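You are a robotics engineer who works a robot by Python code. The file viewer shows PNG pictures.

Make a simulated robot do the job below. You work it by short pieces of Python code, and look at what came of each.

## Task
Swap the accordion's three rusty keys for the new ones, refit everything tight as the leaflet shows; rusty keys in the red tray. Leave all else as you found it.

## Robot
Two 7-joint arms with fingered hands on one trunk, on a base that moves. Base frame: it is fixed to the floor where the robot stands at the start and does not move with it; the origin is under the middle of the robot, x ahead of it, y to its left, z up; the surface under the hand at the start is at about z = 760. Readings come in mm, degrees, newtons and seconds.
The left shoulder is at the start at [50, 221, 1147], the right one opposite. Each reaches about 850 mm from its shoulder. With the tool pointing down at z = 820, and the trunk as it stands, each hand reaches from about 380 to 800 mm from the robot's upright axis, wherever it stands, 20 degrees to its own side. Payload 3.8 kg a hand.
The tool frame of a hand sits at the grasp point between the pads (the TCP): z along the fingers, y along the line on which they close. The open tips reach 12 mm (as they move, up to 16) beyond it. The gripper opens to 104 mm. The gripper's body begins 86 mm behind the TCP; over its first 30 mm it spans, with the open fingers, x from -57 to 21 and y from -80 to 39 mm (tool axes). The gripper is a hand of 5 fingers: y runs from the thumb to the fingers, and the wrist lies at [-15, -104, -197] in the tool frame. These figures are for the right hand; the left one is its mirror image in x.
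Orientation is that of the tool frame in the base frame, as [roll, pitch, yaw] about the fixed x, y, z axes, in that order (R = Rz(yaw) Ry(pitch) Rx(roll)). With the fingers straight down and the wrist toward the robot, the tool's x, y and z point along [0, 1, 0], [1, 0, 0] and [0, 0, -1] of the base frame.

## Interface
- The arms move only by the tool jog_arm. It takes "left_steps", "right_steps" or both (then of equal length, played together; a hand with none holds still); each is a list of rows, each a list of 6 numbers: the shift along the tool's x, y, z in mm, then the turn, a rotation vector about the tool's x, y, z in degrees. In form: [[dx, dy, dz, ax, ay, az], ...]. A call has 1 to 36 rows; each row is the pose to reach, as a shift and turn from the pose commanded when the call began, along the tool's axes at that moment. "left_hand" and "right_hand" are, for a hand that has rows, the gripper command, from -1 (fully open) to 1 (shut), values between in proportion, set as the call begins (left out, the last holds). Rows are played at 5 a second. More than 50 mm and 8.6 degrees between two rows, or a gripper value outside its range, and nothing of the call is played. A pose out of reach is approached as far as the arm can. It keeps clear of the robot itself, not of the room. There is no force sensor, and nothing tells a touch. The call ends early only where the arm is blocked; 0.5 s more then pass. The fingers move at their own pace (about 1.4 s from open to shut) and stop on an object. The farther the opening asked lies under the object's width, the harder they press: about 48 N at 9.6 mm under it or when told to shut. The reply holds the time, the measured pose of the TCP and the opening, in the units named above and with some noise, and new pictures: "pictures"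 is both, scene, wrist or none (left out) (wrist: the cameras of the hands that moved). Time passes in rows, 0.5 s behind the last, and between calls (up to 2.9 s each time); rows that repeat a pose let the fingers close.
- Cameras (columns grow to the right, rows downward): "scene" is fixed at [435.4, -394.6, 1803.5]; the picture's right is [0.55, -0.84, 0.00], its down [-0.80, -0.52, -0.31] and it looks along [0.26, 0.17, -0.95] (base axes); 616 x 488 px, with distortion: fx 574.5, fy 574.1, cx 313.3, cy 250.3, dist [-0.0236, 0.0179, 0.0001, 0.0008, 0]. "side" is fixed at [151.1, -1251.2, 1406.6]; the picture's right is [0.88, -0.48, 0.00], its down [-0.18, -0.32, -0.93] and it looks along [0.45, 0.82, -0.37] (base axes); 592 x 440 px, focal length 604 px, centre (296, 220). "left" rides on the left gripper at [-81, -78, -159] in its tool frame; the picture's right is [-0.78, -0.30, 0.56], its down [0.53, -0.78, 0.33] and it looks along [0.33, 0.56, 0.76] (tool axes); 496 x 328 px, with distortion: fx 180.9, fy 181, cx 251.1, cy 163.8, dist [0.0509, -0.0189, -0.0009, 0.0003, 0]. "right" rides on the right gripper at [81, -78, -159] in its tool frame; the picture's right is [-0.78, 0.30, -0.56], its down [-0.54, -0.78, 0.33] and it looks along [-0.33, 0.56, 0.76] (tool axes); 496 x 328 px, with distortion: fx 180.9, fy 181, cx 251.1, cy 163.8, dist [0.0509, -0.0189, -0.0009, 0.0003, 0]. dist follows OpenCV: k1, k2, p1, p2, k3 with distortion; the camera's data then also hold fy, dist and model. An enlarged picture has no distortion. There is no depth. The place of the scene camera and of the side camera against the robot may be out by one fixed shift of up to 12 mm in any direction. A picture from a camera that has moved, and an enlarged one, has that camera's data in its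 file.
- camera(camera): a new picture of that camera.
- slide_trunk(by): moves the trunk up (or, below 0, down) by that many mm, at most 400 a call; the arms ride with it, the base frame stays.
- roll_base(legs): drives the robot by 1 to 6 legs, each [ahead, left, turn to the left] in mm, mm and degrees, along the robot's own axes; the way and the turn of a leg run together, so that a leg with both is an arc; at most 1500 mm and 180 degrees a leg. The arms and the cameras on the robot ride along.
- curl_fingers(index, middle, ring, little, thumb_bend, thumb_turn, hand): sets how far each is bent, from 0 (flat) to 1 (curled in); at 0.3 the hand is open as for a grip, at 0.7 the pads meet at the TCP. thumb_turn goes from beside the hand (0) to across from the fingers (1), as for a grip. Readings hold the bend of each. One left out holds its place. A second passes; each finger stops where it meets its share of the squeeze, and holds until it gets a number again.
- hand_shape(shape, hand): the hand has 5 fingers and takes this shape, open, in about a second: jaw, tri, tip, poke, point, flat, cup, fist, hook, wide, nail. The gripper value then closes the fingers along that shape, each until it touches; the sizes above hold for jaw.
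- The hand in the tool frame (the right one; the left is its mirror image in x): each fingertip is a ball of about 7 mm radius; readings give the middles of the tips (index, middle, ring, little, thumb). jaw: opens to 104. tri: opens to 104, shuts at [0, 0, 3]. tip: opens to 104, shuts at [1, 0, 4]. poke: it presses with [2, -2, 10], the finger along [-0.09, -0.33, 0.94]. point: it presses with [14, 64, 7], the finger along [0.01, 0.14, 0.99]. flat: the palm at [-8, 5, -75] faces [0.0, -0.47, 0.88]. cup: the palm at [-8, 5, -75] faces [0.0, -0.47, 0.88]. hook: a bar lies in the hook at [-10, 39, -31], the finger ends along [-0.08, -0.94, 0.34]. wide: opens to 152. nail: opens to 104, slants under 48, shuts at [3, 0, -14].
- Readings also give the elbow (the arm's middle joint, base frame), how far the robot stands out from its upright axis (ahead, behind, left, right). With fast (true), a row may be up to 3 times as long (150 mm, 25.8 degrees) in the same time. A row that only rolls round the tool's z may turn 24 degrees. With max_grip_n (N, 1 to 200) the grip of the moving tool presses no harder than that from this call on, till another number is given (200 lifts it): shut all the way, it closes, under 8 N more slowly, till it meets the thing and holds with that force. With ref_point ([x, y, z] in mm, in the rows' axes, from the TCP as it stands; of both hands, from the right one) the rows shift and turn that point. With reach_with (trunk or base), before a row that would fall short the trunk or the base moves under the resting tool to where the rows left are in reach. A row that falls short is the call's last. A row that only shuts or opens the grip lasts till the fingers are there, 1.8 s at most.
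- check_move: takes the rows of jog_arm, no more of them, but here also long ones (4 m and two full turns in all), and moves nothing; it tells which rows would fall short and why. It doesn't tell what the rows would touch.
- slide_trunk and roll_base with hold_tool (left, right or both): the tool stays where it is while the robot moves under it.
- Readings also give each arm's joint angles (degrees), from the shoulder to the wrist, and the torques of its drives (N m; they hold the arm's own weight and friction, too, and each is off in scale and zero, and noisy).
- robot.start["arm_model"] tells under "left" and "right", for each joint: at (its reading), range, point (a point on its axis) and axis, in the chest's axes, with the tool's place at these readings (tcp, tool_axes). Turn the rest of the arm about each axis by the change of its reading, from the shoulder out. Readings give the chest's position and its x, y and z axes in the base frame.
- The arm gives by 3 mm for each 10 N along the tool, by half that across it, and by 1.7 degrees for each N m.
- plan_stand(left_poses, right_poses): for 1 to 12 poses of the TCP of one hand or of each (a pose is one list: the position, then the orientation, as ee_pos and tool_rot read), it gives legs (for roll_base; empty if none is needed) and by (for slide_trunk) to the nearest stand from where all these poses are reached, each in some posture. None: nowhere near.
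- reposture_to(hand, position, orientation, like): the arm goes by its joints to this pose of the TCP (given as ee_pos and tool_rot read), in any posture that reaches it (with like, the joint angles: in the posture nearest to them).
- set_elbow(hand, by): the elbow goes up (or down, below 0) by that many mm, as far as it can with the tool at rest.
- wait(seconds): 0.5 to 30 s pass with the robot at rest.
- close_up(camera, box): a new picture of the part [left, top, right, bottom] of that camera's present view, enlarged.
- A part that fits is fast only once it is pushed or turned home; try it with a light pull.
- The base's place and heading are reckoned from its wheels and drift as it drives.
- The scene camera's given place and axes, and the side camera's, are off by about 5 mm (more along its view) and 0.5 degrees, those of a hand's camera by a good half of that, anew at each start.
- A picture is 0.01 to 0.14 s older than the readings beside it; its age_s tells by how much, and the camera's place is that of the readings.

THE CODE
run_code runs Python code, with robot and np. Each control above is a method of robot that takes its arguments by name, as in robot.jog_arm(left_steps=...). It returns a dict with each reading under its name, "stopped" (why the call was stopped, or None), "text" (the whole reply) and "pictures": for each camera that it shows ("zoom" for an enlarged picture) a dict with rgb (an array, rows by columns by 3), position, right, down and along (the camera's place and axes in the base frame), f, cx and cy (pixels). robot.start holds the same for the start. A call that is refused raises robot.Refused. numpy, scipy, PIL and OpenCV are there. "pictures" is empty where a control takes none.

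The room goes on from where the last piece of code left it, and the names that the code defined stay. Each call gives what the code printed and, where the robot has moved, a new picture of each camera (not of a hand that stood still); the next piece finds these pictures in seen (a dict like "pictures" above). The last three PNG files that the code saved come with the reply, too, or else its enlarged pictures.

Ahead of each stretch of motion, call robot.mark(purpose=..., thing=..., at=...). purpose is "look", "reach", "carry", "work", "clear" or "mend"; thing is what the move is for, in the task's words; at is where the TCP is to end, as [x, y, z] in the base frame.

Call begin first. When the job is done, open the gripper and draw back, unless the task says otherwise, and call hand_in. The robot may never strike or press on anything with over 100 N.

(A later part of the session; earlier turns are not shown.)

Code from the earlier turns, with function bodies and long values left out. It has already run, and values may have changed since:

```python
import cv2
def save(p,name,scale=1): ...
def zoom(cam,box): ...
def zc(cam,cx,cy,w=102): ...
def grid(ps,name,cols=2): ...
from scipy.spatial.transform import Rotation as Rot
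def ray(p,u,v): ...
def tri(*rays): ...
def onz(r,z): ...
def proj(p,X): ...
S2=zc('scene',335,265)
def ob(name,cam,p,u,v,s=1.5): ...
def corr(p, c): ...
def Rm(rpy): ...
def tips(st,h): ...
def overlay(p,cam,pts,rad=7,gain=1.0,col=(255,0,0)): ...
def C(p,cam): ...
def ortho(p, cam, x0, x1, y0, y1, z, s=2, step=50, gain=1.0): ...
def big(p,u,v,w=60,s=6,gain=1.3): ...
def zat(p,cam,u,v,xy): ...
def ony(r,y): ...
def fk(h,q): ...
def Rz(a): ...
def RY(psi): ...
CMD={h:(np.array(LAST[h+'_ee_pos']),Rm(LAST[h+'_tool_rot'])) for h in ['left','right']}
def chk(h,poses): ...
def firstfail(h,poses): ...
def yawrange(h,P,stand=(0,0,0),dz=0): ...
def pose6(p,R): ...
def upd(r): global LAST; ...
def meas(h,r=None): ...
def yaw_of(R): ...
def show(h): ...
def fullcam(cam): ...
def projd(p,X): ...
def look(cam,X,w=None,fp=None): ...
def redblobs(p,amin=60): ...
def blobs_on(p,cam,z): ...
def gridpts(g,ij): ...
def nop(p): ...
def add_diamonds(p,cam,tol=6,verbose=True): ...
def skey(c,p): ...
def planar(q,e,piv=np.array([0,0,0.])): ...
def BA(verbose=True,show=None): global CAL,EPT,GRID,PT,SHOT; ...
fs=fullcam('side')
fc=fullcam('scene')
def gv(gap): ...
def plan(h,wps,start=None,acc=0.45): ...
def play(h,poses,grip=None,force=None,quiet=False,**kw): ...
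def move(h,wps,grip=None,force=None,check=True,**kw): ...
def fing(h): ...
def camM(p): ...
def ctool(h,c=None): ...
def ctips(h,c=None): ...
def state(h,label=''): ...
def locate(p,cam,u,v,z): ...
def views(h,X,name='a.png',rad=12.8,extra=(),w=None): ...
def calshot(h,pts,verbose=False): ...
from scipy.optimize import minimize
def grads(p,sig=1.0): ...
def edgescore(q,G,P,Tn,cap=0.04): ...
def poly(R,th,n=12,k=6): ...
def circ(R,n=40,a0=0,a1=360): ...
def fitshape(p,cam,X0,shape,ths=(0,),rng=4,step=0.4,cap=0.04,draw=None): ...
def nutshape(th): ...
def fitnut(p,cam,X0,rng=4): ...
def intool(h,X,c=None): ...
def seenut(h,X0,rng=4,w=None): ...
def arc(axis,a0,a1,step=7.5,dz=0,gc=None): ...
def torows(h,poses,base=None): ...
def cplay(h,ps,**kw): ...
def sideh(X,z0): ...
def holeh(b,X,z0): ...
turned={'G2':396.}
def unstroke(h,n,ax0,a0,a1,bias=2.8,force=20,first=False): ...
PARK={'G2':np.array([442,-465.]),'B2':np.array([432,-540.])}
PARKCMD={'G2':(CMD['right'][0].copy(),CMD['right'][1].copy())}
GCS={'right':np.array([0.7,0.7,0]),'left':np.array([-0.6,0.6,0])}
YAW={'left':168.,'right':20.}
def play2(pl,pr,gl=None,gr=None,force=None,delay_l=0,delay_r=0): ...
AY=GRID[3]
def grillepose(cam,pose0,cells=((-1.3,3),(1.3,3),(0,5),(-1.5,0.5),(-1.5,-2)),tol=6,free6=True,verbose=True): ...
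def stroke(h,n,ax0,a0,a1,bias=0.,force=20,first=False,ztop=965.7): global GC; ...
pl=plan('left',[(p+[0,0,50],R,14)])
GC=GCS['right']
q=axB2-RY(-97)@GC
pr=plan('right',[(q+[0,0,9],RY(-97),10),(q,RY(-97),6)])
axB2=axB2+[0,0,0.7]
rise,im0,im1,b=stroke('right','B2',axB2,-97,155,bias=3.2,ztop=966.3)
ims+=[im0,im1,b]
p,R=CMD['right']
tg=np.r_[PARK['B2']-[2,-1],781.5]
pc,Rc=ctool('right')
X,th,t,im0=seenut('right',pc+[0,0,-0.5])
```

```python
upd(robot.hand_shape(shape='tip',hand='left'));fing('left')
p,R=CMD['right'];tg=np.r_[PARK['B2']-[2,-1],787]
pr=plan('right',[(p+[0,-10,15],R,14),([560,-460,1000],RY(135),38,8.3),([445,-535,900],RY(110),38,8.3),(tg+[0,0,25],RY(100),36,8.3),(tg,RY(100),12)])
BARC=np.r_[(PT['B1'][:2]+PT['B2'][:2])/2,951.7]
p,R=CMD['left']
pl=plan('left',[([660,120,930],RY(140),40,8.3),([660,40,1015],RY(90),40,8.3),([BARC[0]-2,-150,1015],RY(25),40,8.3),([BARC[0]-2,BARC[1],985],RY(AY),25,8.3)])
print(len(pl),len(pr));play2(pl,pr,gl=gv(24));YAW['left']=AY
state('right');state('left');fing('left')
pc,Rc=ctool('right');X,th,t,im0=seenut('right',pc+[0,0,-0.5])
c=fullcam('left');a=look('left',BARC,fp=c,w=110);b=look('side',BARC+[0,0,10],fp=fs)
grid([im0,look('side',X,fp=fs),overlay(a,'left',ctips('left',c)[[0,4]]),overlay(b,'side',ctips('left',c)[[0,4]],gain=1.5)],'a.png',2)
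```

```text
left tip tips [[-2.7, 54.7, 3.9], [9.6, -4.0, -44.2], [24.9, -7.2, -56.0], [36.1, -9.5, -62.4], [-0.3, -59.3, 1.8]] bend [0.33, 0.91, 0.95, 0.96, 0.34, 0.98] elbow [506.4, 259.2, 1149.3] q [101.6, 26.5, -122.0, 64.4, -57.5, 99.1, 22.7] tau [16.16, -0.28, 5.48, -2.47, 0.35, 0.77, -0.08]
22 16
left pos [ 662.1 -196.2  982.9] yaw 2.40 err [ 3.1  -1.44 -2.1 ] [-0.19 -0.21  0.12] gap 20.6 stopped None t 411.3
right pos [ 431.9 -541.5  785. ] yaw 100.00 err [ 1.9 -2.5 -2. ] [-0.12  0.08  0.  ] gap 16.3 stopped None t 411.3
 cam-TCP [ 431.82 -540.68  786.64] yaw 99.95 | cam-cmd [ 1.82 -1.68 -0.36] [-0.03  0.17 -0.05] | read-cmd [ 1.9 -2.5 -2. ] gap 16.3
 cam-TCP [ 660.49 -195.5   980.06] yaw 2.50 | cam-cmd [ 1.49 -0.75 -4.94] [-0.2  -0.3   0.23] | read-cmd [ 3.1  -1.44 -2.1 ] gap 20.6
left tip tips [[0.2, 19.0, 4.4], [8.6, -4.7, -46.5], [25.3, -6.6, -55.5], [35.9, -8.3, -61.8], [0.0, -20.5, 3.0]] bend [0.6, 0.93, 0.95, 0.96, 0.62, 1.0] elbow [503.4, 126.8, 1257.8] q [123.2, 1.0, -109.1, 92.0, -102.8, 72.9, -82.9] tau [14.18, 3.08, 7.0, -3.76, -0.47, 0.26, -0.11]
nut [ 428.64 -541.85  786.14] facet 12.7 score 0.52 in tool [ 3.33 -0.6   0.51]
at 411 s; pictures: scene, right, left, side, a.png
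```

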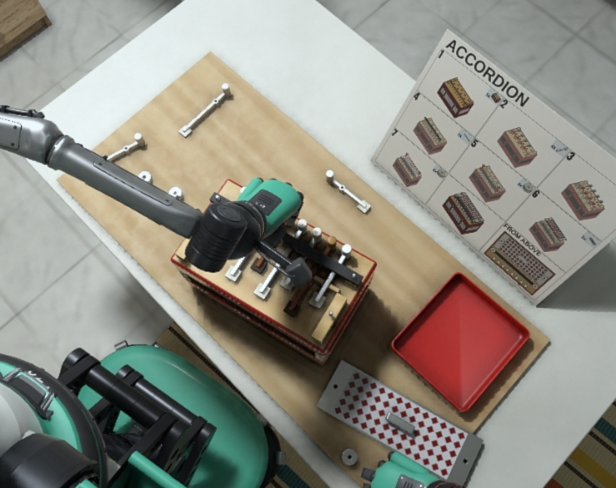

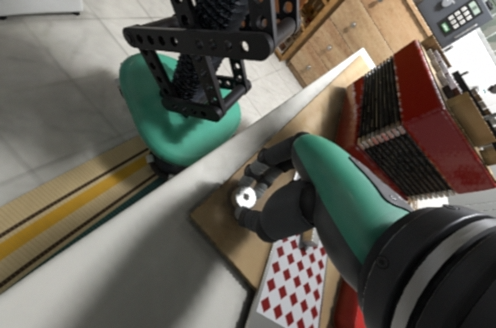

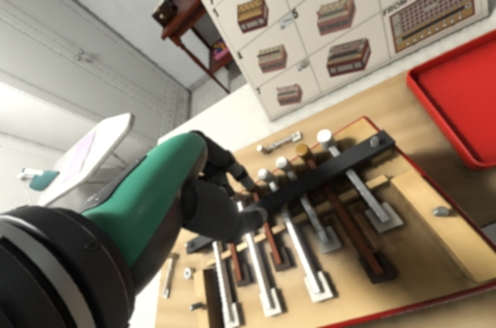

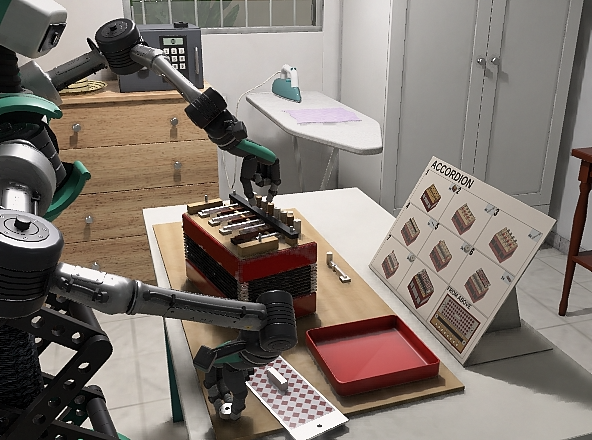

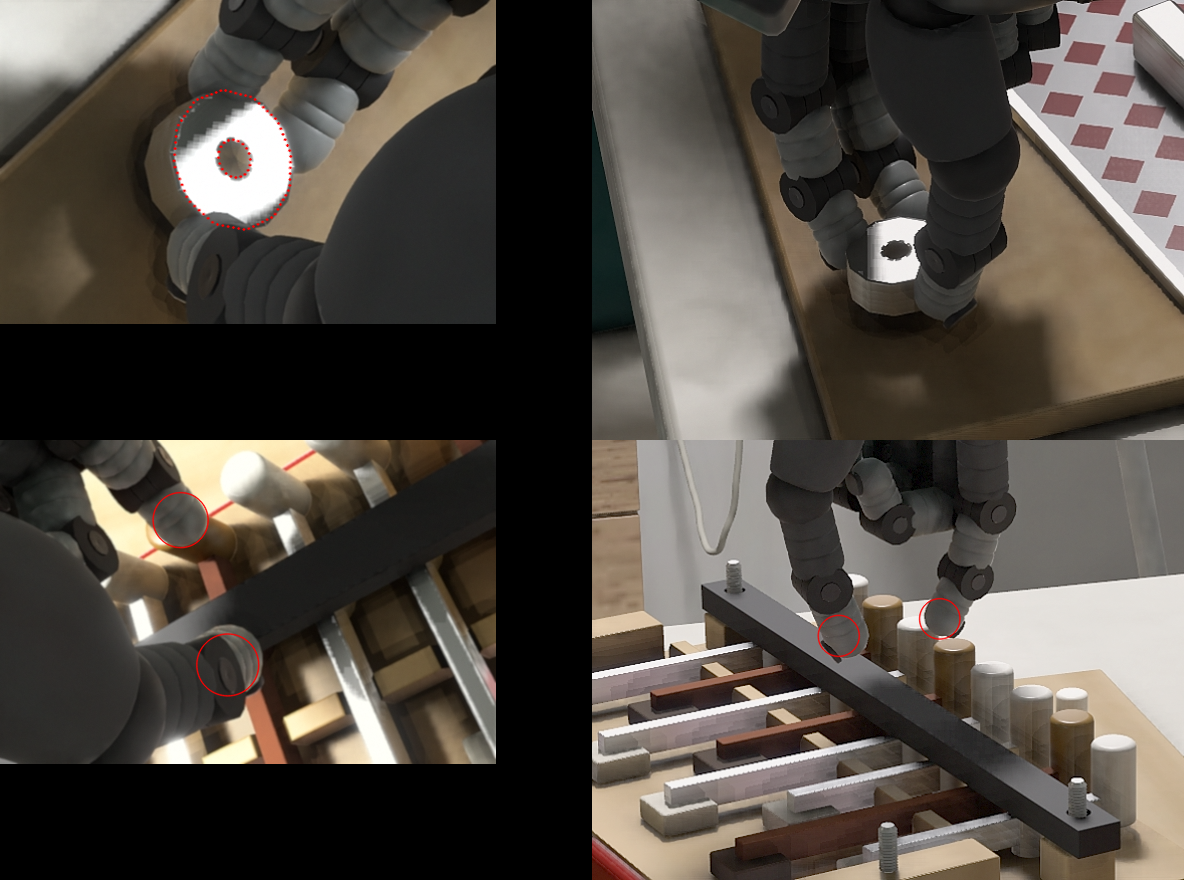

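```python
p,R=CMD['right'];move('right',[(p+[0,0,-6.3],R,3)],check=False)
robot.mark(purpose='clear',thing='right bar nut',at=[470,-540,880])
play('right',[CMD['right']],grip=gv(38),quiet=True)
pc,Rc=ctool('right');X,th,t,im0=seenut('right',np.r_[pc[:2],780.5],rng=6);PT['pB2']=X.copy()
PARKCMD['B2']=(CMD['right'][0].copy(),CMD['right'][1].copy())
p,R=CMD['right'];move('right',[(p+[0,0,28],R,14),([500,-560,880],RY(75),40,8.3)])
AO=np.r_[BARC[:2],0];AR=Rz(AY)
def A2W(P): return AO+np.asarray(P,float)@AR.T
def W2A(P): return (np.asarray(P,float)-AO)@AR
def orthoA(p,cam,x0,x1,y0,y1,z,s=6,step=10,gain=1.0):
    q=C(p,cam);xs=np.arange(x1,x0,-1/s);ys=np.arange(y1,y0,-1/s);X,Y=np.meshgrid(xs,ys,indexing='ij')
    uv=proj(q,A2W(np.stack([X,Y,np.full_like(X,z)],-1))).astype(np.float32)
    im=cv2.remap(p['rgb'],uv[...,0],uv[...,1],cv2.INTER_CUBIC);im=np.clip(255*(im/255.)**(1/gain),0,255).astype(np.uint8);ov=im.copy()
    for x in np.arange(np.ceil(x0/step)*step,x1,step):
        r=int(round((x1-x)*s));cv2.line(ov,(0,r),(im.shape[1],r),(0,0,255),1)
        for I in (im,ov): cv2.putText(I,str(int(x)),(2,r-2),0,0.4,(0,255,0),1)
    for y in np.arange(np.ceil(y0/step)*step,y1,step):
        c=int(round((y1-y)*s));cv2.line(ov,(c,0),(c,im.shape[0]),(0,0,255),1)
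        for I in (im,ov): cv2.putText(I,str(int(y)),(c+2,12),0,0.4,(0,255,0),1)
    return cv2.addWeighted(im,0.7,ov,0.3,0)
s1=look('scene',A2W([-25,-90,945]),fp=fc);d1=look('side',A2W([-25,-90,945]),fp=fs)
grid([s1,d1],'a.png')
grid([orthoA(s1,'scene',-70,40,-145,-45,941,gain=1.3),orthoA(S2,'scene',-30,50,-145,-45,951.7,gain=1.3)],'b.png')
```

```text
right pos [ 431.7 -541.2  782.1] yaw 100.00 err [ 1.7 -2.2  1.4] [-0.12  0.08  0.  ] gap 16.2 stopped None t 412.6
nut [ 428.34 -539.19  780.5 ] facet 0.7 score 0.63 in tool [ 3.18  1.23 -0.71]
right pos [ 501.7 -561.2  880. ] yaw 75.10 err [ 1.7 -1.2  0. ] [-0.26  0.17  0.1 ] gap 39.2 stopped None t 416.2
at 416 s; pictures: scene, right, side, a.png, b.png
```

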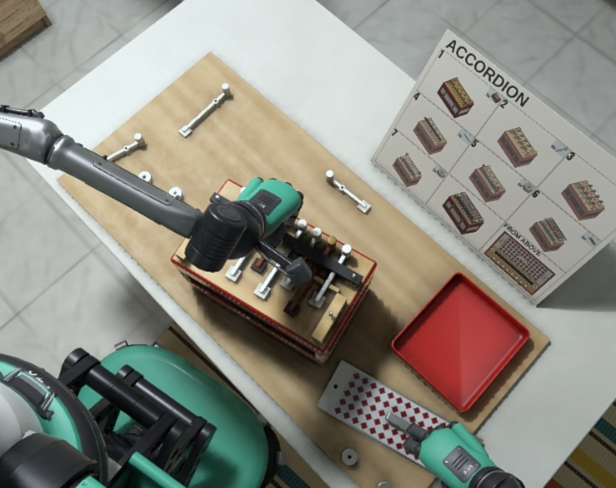

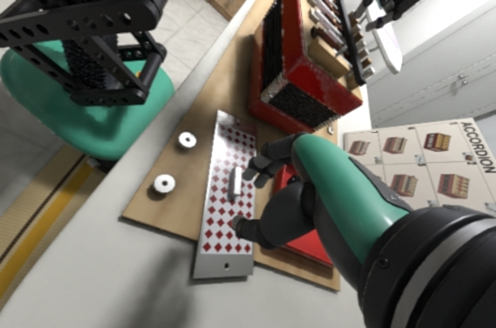

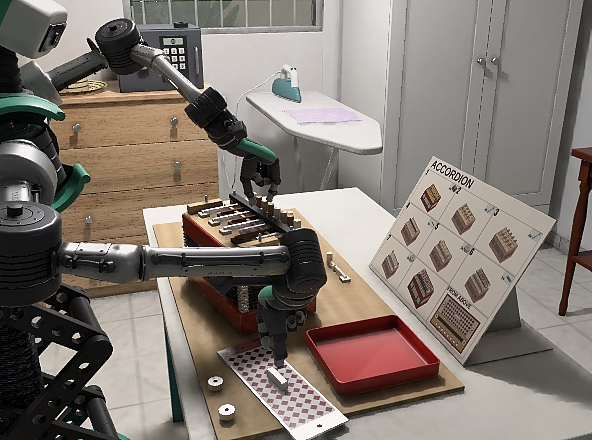

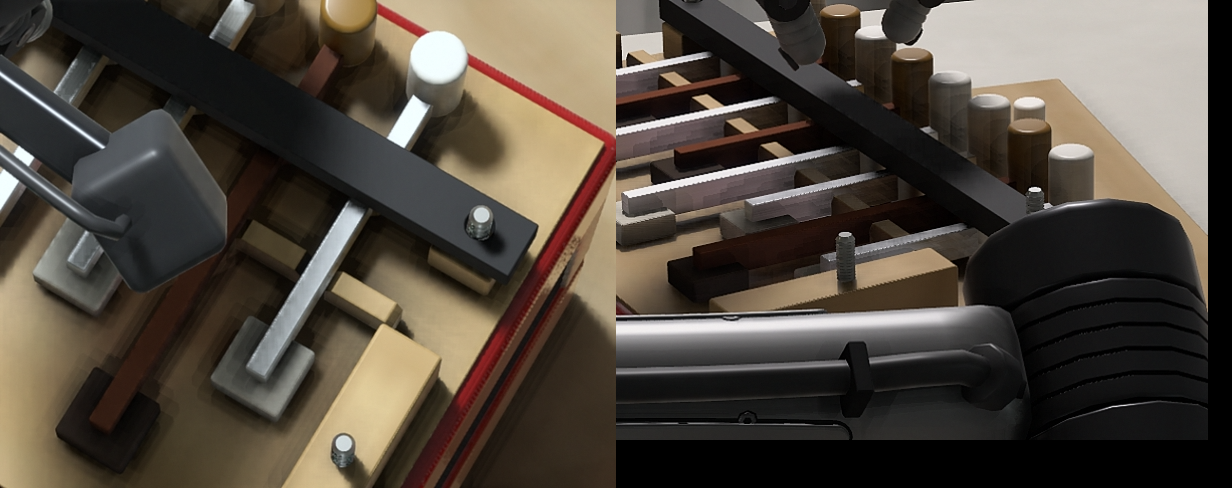

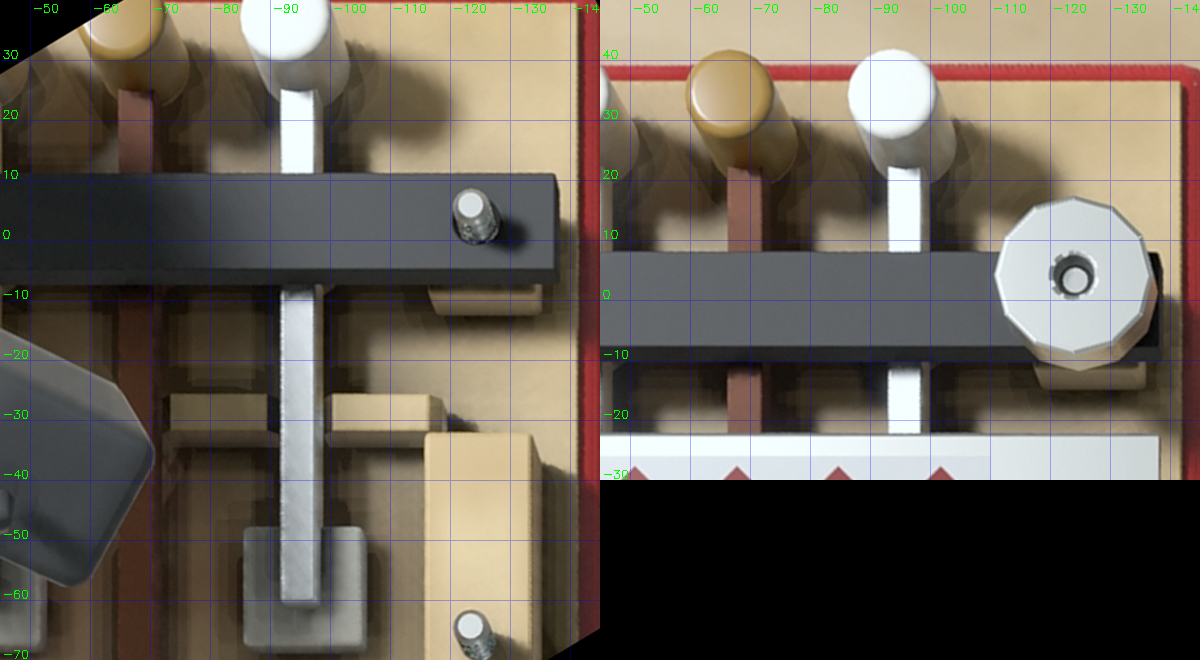

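```python
KY=[94.5-27*i for i in range(8)];KL=[88,60]*4   # lever length behind the hub: long, short
def seg(a,b,d=1.5):
    a=np.array(a,float);b=np.array(b,float);L=np.linalg.norm(b-a);n=max(2,int(L/d));t=(np.arange(n)+.5)/n
    return a+np.outer(t,b-a),np.tile((b-a)/L,(n,1))
def cat(L): return np.concatenate([l[0] for l in L]),np.concatenate([l[1] for l in L])
def rect(x0,x1,y0,y1,z,d=1.5): return cat([seg([x0,y0,z],[x1,y0,z],d),seg([x1,y0,z],[x1,y1,z],d),seg([x1,y1,z],[x0,y1,z],d),seg([x0,y1,z],[x0,y0,z],d)])
def circ3(c,R,n=24):
    P,Tn=circ(R,n);return P+np.array(c,float),Tn
def drawpts(p,cam,P,col=(255,0,0),gain=1.0,up=1):
    im=np.clip(255*(p['rgb']/255.)**(1/gain),0,255).astype(np.uint8)
    if up!=1: im=cv2.resize(im,None,fx=up,fy=up,interpolation=cv2.INTER_CUBIC)
    im=np.ascontiguousarray(im)
    for u in (proj(C(p,cam),P)+.5)*up-.5:
        if np.abs(u).max()<3000: cv2.circle(im,(int(u[0]*16),int(u[1]*16)),12,col,-1,cv2.LINE_AA,4)
    return im
ZL=941.0;ZB=959.5
def accmodel(bar=True,keys=range(8)):
    L=[]
    if bar: L.append(rect(-8,8,-137.5,137.5,951.7,3))
    for i in keys:
        y=KY[i];L+= [seg([-KL[i],y+s,ZL],[-12,y+s,ZL],2.5) for s in(-2.8,2.8)]+[seg([-KL[i],y-2.8,ZL],[-KL[i],y+2.8,ZL],1),circ3([32,y,ZB-1],7.3,16)]
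    for x,y in [(0,125),(0,-125),(-68,125),(-68,-125)]: L.append(circ3([x,y,962.6],2,10))
    return cat(L)
Pm,Tm=accmodel()
c=fullcam('left');la=look('left',A2W([-10,-20,945]),fp=c,w=110);lb=look('left',A2W([-20,-90,945]),fp=c,w=110)
sd_=look('side',A2W([-25,20,945]),fp=fs)
grid([drawpts(la,'left',A2W(Pm),gain=1.4,up=1.5),drawpts(lb,'left',A2W(Pm),gain=1.4,up=1.5),drawpts(s1,'scene',A2W(Pm),gain=1.4,up=1.2),drawpts(sd_,'side',A2W(Pm),gain=1.4,up=1.25)],'a.png')
```

```text
at 416 s; pictures: a.png
```

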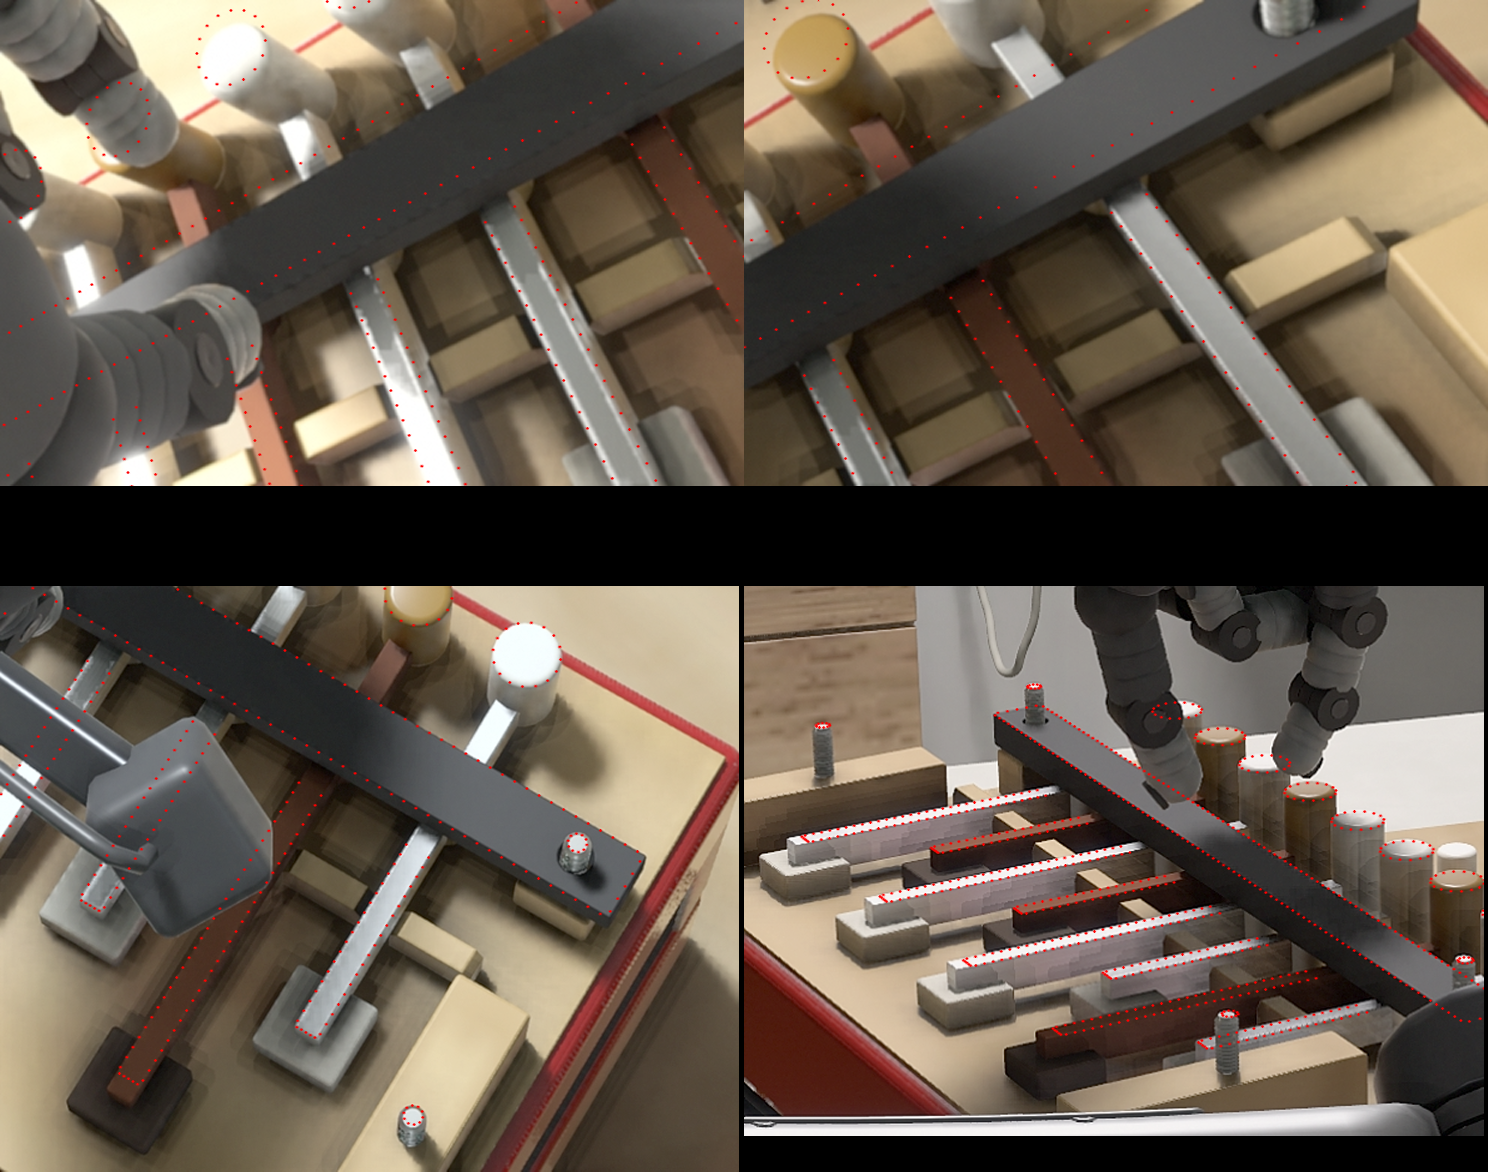

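```python
KL=[92,60]*4
def inview(q,shape,P,m=6):
    uv=proj(q,P);z=(P-q['position'])@q['along'];return (z>0)&(uv[:,0]>m)&(uv[:,0]<shape[1]-m)&(uv[:,1]>m)&(uv[:,1]<shape[0]-m)
def fitrigid(pics,cam,P,Tn,piv,free=(0,1,2,5),rng=4.,step=0.5,yaws=(0,),prior=(50,50,3,1,1,3),cap=0.035,x0=None):
    """rigid motion x=(shift, rotvec deg about piv) of world points P that best fits the edges"""
    D=[]
    for p in pics:
        q=C(p,p.get('cam',cam));m=inview(q,p['rgb'].shape,P)
        if m.sum()>5: D.append((q,grads(p,1.6),grads(p,0.9),P[m]-piv,Tn[m]))
    N=sum(len(d[3]) for d in D);best=(-1,)
    if x0 is None:
        g=np.arange(-rng,rng+1e-6,step);S=np.stack(np.meshgrid(g,g,[0.]),-1).reshape(-1,1,3)
        for yw in yaws:
            Rr=Rz(yw);s=sum(edgescore(q,G,piv+S+Pp@Rr.T,Tt@Rr.T,cap)*len(Pp) for q,G,_,Pp,Tt in D)/N;i=s.argmax()
            if s[i]>best[0]: best=(s[i],S[i,0],yw)
        x0=np.r_[best[1],0,0,best[2]]
    x=np.array(x0,float);free=list(free)
    for lvl in (1,2):
        def f(v):
            xx=x.copy();xx[free]=v;Rr=Rot.from_rotvec(np.radians(xx[3:])).as_matrix()
            s=sum(edgescore(d[0],d[lvl],(piv+xx[:3]+d[3]@Rr.T)[None],d[4]@Rr.T,cap*(1 if lvl==1 else 1.5))[0]*len(d[3]) for d in D)/N
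            return -s+0.002*np.sum((xx/prior)**2)
        v=x[free];r=minimize(f,v,method='Nelder-Mead',options=dict(initial_simplex=v+np.r_[np.zeros((1,len(v))),np.eye(len(v))*(.5 if lvl==1 else .2)],xatol=.01,fatol=1e-5,maxfev=1500))
        x[free]=r.x
    Rr=Rot.from_rotvec(np.radians(x[3:])).as_matrix()
    return x,-r.fun,(lambda Q: piv+x[:3]+(np.asarray(Q)-piv)@Rr.T),Rr
def truepose(h,model,cells,w=110,draw=None,rng=4.5,free=(0,1,2,5),quiet=False):
    """hand's TCP pose in the world, from the accordion as its camera sees it"""
    c=fullcam(h);pics=[look(h,A2W(x),fp=c,w=w) for x in cells];P=A2W(model[0]);Tn=model[1]@AR.T
    p,R=ctool(h,c);piv=p.copy()
    x,s,fn,Rr=fitrigid(pics,h,P,Tn,piv,free=free,rng=rng)
    pt=piv-Rr.T@x[:3];Rt=Rr.T@R
    if not quiet: print(h,'true TCP (acc frame)',W2A(pt),'yaw-acc %.2f'%(yaw_of(Rt)-AY),'fit',x,'score %.2f'%s,'| true-cmd',pt-CMD[h][0])
    if draw: grid([drawpts(q,h,fn(P),gain=1.4,up=1.3) for q in pics],draw)
    return pt,Rt,fn,pics
Macc=accmodel()
pt,Rt,fn,_=truepose('left',Macc,[[-5,-20,945],[-10,-90,945],[-60,-20,945],[-60,60,945]],draw='a.png')
```

```text
left true TCP (acc frame) [  1.43   0.   980.21] yaw-acc 0.28 fit [-3.64 -0.16  1.28  0.    0.   -0.  ] score 0.57 | true-cmd [ 3.43  0.06 -4.79]
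at 416 s; pictures: a.png
```

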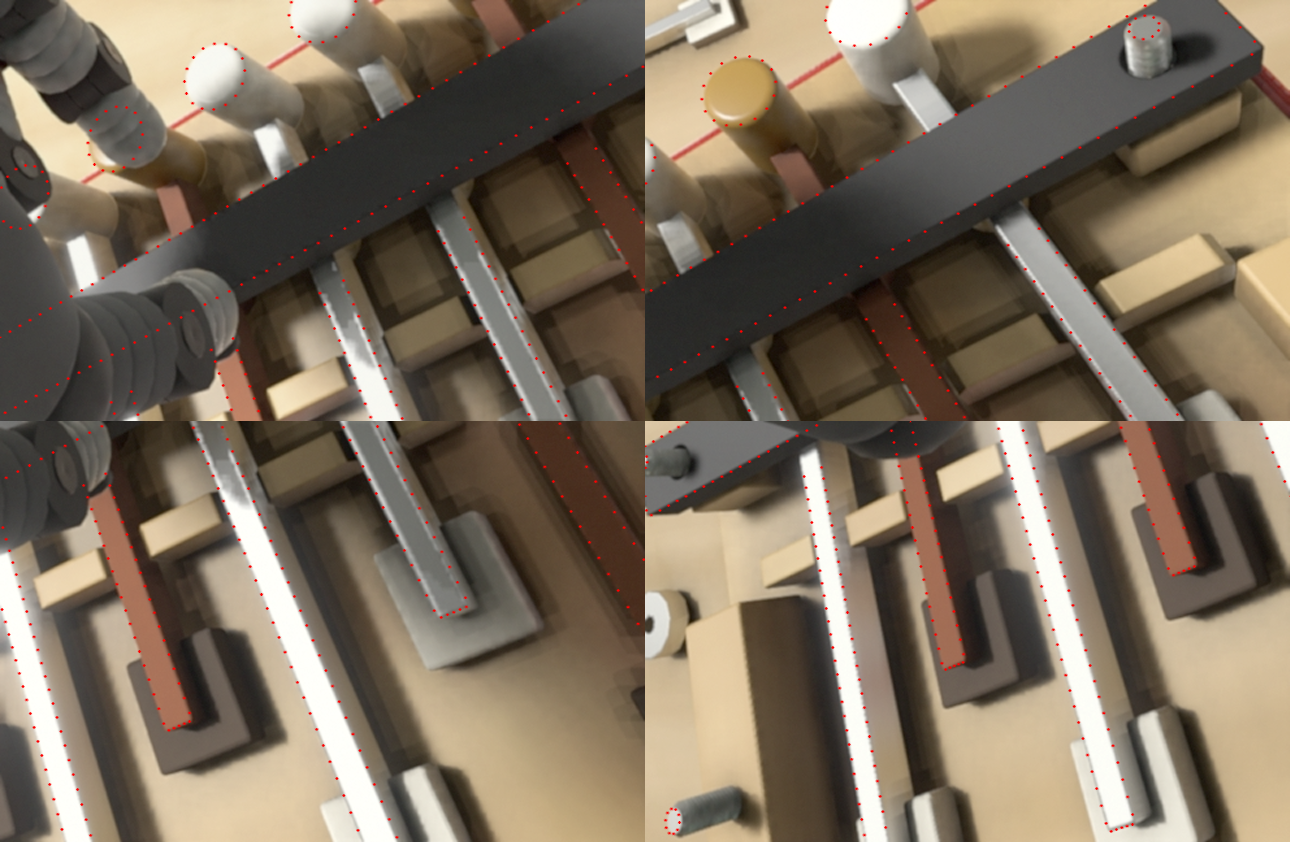

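```python
robot.mark(purpose='reach',thing='bar',at=list(A2W([0,0,952])))
p,R=CMD['left'];q=p+(A2W([-0.3,0,952])-pt);R=Rz(-0.2)@R
move('left',[(q+[0,0,14],R,9),(q+[0,0,6],R,5)],grip=gv(20.5));fing('left')
CELL_L=[[-5,-20,945],[-10,-90,945],[-60,-20,945],[-60,60,945]]
pt,Rt,fn,pics=truepose('left',Macc,CELL_L)
q=CMD['left'][0]+(A2W([-0.3,0,952])-pt)
if np.linalg.norm((A2W([-0.3,0,952])-pt)[:2])<3.5:
    move('left',[(q,R,3)],check=False);fing('left')
    pt,Rt,fn,pics=truepose('left',Macc,CELL_L)
grid([drawpts(pics[0],'left',fn(A2W(Macc[0])),gain=1.4,up=1.4),look('side',BARC,fp=fs)],'a.png')
```

```text
left pos [ 659.8 -195.2  960. ] yaw 2.10 err [ 2.52 -0.37 -2.79] [ 0.2  -0.09  0.02] gap 19.2 stopped None t 417.4
left tip tips [[-0.6, 18.5, 4.1], [8.6, -4.7, -46.5], [25.3, -6.6, -55.5], [35.9, -8.3, -61.8], [-1.0, -17.8, 3.4]] bend [0.61, 0.93, 0.95, 0.96, 0.63, 1.0] elbow [505.7, 120.3, 1253.8] q [121.5, 0.2, -111.3, 92.4, -104.6, 71.1, -81.2] tau [13.51, 2.43, 6.56, -3.48, -0.57, 0.15, -0.06]
left true TCP (acc frame) [ -0.24   0.42 958.05] yaw-acc -0.17 fit [-2.32 -1.03  1.33  0.    0.   -0.1 ] score 0.59 | true-cmd [ 3.47  0.48 -4.75]
left pos [ 659.9 -196.1  953.9] yaw 2.10 err [ 2.67 -0.85 -2.85] [ 0.1  -0.1   0.02] gap 19.2 stopped None t 418.6
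left tip tips [[-0.6, 18.5, 4.1], [8.6, -4.7, -46.5], [25.3, -6.6, -55.5], [35.9, -8.3, -61.8], [-1.0, -17.8, 3.4]] bend [0.61, 0.93, 0.95, 0.96, 0.63, 1.0] elbow [508.0, 120.2, 1250.1] q [121.0, -0.1, -111.8, 92.4, -105.2, 70.8, -80.6] tau [13.29, 2.16, 6.68, -3.43, -0.59, 0.16, -0.06]
left true TCP (acc frame) [ -0.57   0.04 951.86] yaw-acc -0.22 fit [-1.54 -0.48  0.27  0.    0.   -0.09] score 0.59 | true-cmd [ 3.2   0.52 -4.89]
at 419 s; pictures: scene, left, side, a.png
```

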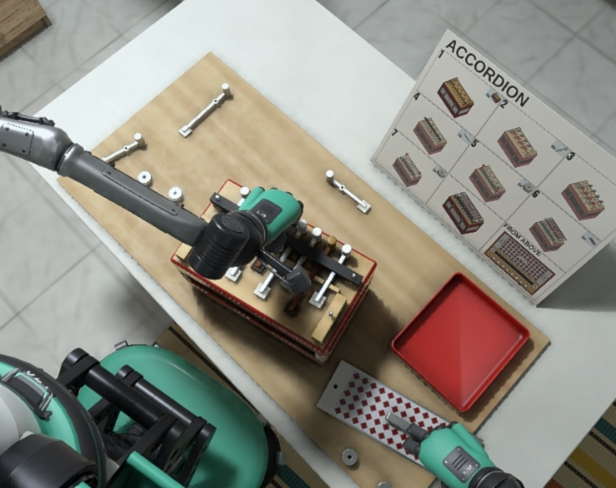

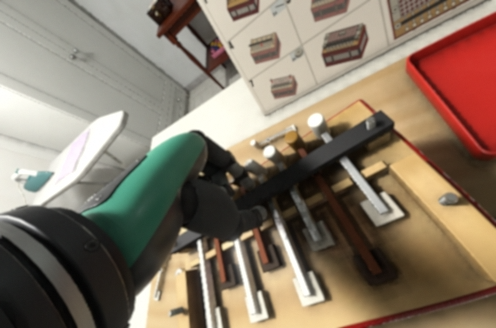

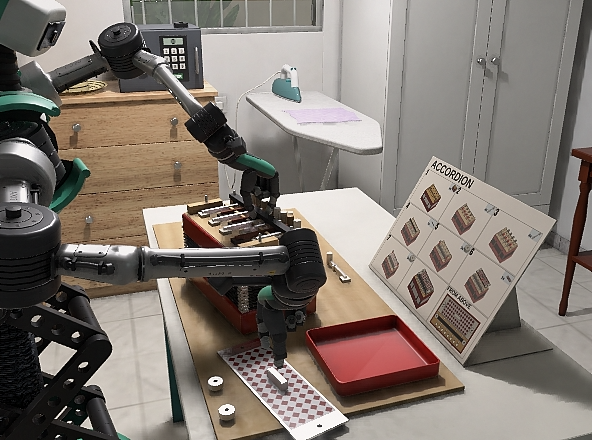

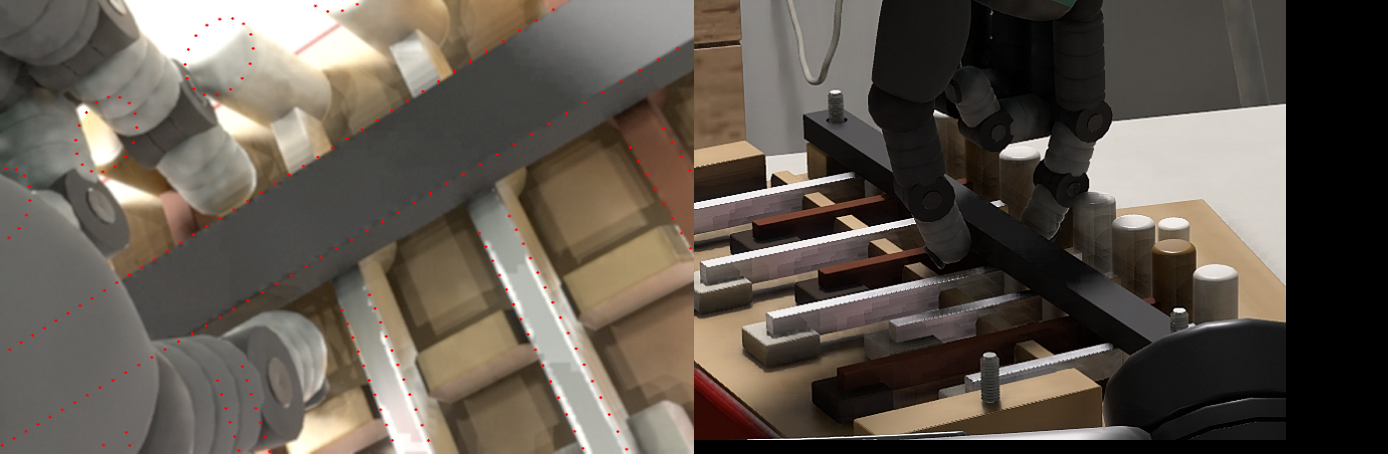

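```python
robot.mark(purpose='carry',thing='bar',at=[575,115,780])
p,R=CMD['left'];play('left',[(p+[0.3,0,-0.8],R)],grip=1.0,force=18,quiet=True);fing('left')
GRIP_B=(CMD['left'][0].copy(),CMD['left'][1].copy())
p,R=CMD['left'];move('left',[(p+[0,0,22],R,4),(p+[0,0,30],R,6)],check=False);fing('left')
Mnb=accmodel(bar=False)
c=fullcam('left');lb=look('left',A2W([0,-110,980]),fp=c,w=110)
grid([look('side',A2W([0,0,970]),fp=fs,w=130),look('scene',A2W([0,-100,960]),fp=fc),lb],'a.png',3)
```

```text
left tip tips [[-1.5, 12.8, 4.0], [8.7, -2.8, -52.4], [24.5, -7.4, -60.3], [36.4, -6.7, -67.0], [0.3, -11.8, 3.3]] bend [0.65, 0.97, 0.99, 1.0, 0.67, 1.0] elbow [508.8, 118.9, 1251.4] q [120.9, -0.3, -111.8, 92.2, -105.2, 70.8, -80.6] tau [14.25, 2.79, 6.81, -4.03, -0.73, 0.21, -0.07]
left pos [ 660.  -195.1  983.1] yaw 2.10 err [ 2.47  0.15 -2.85] [ 0.21 -0.19  0.02] gap 10.3 stopped None t 421.9
left tip tips [[-1.5, 12.8, 4.0], [7.9, -2.3, -59.1], [25.3, -5.0, -64.4], [36.4, -6.1, -70.1], [0.3, -11.8, 3.3]] bend [0.65, 1.0, 1.0, 1.0, 0.67, 1.0] elbow [503.2, 126.1, 1263.1] q [123.2, 1.0, -109.3, 92.1, -102.6, 72.8, -83.4] tau [13.91, 3.17, 6.9, -4.03, -0.53, 0.18, -0.11]
at 422 s; pictures: scene, left, side, a.png
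```

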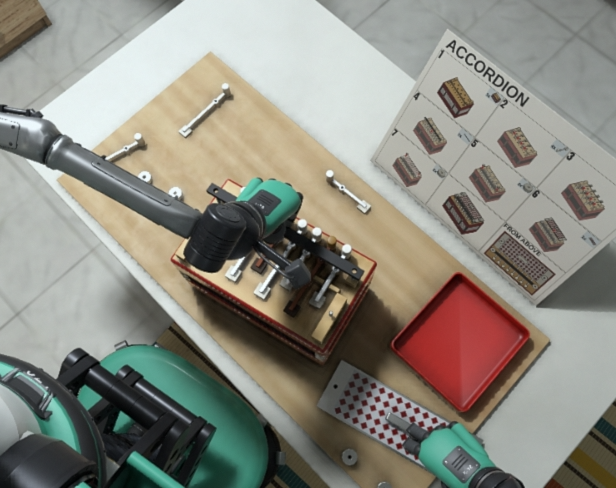

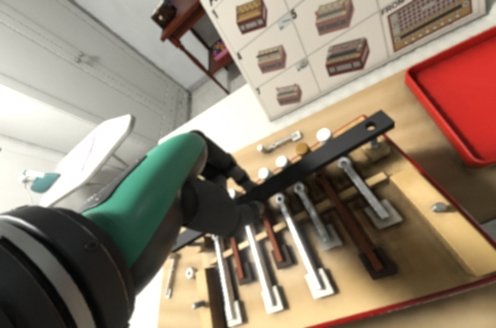

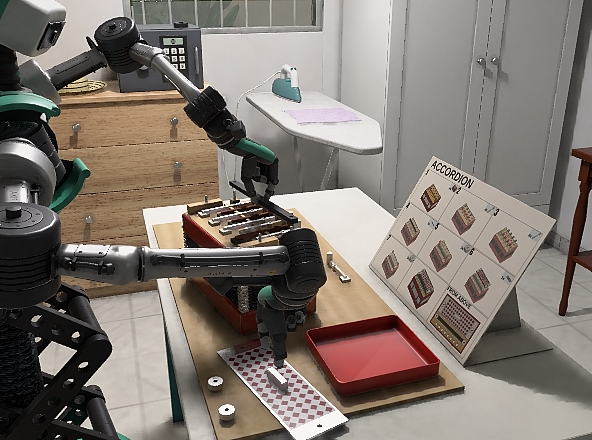

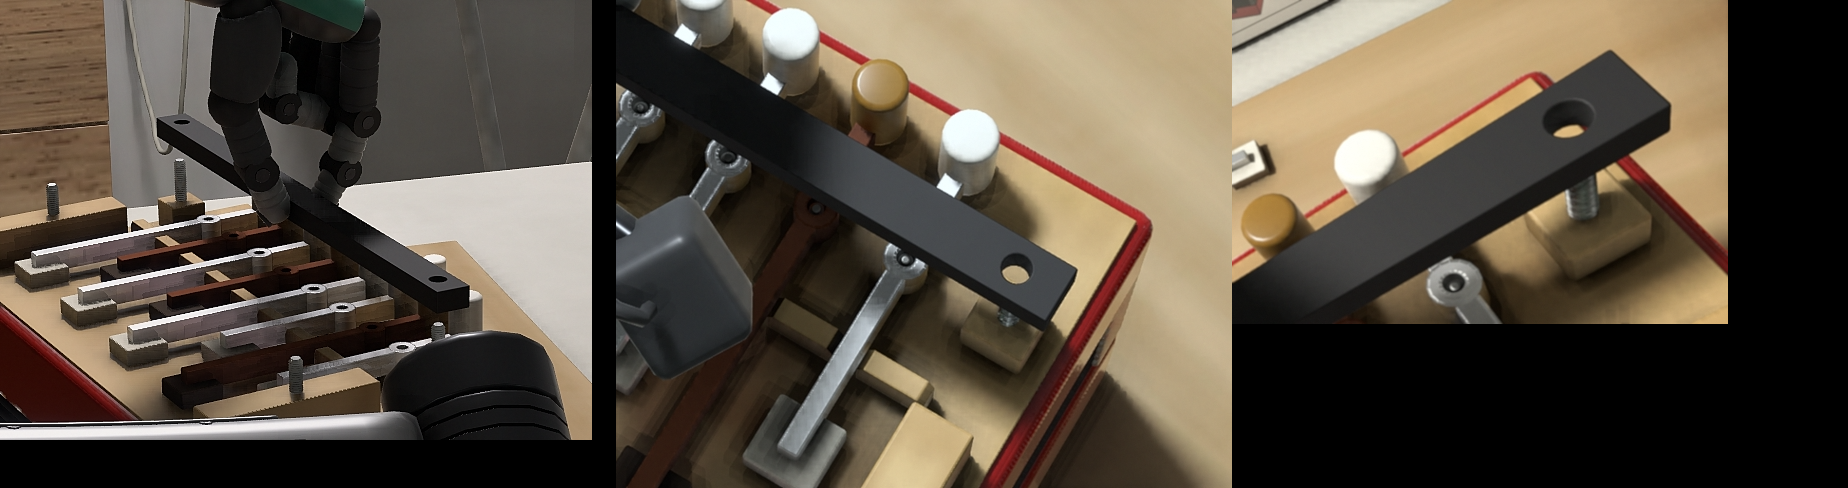

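```python
p,R=CMD['left'];PARK['bar']=np.array([580,115.]);tg=np.r_[PARK['bar']-[3,0],790]
move('left',[(p+[-2,5,20],R,14),([610,-20,1010],R,34),([tg[0],105,1005],R,30),([tg[0],tg[1],960],R,30),(tg+[0,0,22],R,32),(tg,R,11)]);fing('left');state('left')
c=fullcam('left');pc,Rc=ctool('left',c)
grid([look('left',pc,fp=c,w=110),look('left',pc+[0,-110,0],fp=c,w=110),look('scene',pc+[0,100,0],fp=fc),look('side',pc,fp=fs)],'a.png',2)
PIN=[look('scene',A2W([0,y,941]),fp=fc) for y in (60,-60)];PINS=look('side',A2W([0,0,941]),fp=fs)
grid(PIN+[PINS],'b.png',3)
```

```text
Traceback (most recent call last):
  File "code63", line 3, in <module>
    move('left',[(p+[-2,5,20],R,14),([610,-20,1010],R,34),([tg[0],105,1005],R,30),([tg[0],tg[1],960],R,30),(tg+[0,0,22],R,32),(tg,R,11)]);fing('left');state('left')
    ~~~~^^^^^^^^^^^^^^^^^^^^^^^^^^^^^^^^^^^^^^^^^^^^^^^^^^^^^^^^^^^^^^^^^^^^^^^^^^^^^^^^^^^^^^^^^^^^^^^^^^^^^^^^^^^^^^^^^^^^^^^^^^^^^^^^^
  File "code22", line 38, in move
    if t: raise RuntimeError('short: '+t)
          ^^^^^^^^^^^^^^^^^^^^^^^^^^^^^^^
RuntimeError: short: row 13, 14, 15, 16 (row 13: joint 4 at its end (1 is at the shoulder); short by 28.0 mm and 0.0 degrees; another posture of the arm reaches the last pose; with reach_with the robot looks for a place from which the rows are in reach)
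at 422 s; pictures: scene, side
```

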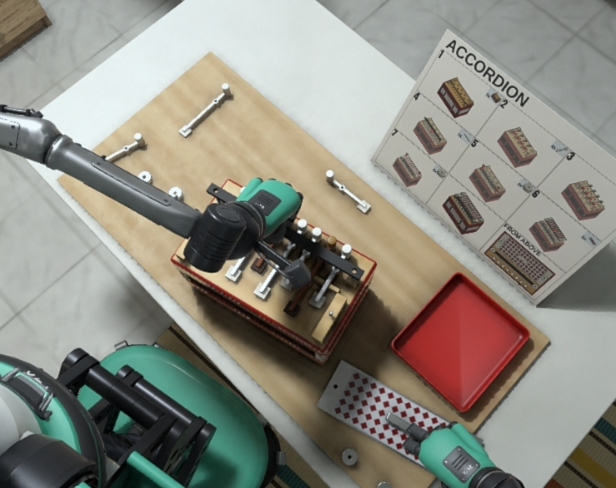

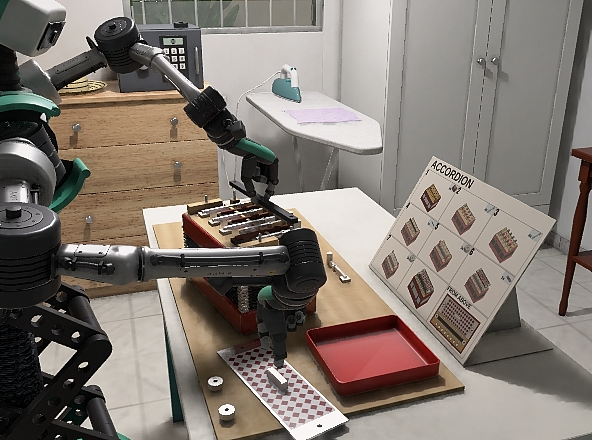

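```python
move('left',[(p+[-2,5,20],R,14),([635,0,1010],R,34),([622,105,1005],R,30),([615,tg[1],950],R,30),([tg[0]+2,tg[1],830],R,32),(tg+[0,0,20],R,25),(tg,R,11)]);fing('left');state('left')
c=fullcam('left');pc,Rc=ctool('left',c)
grid([look('left',pc,fp=c,w=110),look('left',pc+[0,-110,0],fp=c,w=110),look('scene',pc+[0,100,0],fp=fc),look('side',pc,fp=fs)],'a.png',2)
PIN=[look('scene',A2W([0,y,941]),fp=fc) for y in (60,-60)];PINS=look('side',A2W([0,0,941]),fp=fs)
grid(PIN+[PINS],'b.png',3)
```

```text
left pos [578.8 113.8 787.5] yaw 2.10 err [ 1.8 -1.2 -2.5] [ 0.1  -0.1   0.02] gap 10.3 stopped None t 426.4
left tip tips [[-1.5, 12.8, 4.0], [7.9, -2.3, -59.1], [25.3, -5.0, -64.4], [36.4, -6.1, -70.1], [0.3, -11.8, 3.3]] bend [0.65, 1.0, 1.0, 1.0, 0.67, 1.0] elbow [385.3, 402.2, 1129.0] q [97.0, 63.7, -124.5, 132.6, -156.6, 62.6, -84.6] tau [9.35, 0.09, 6.11, 1.41, -0.58, 0.11, -0.04]
 cam-TCP [577.28 113.77 785.69] yaw 2.08 | cam-cmd [ 0.28 -1.23 -4.31] [-0.01 -0.04  0.  ] | read-cmd [ 1.8 -1.2 -2.5] gap 10.3
at 426 s; pictures: scene, left, side, a.png, b.png
```

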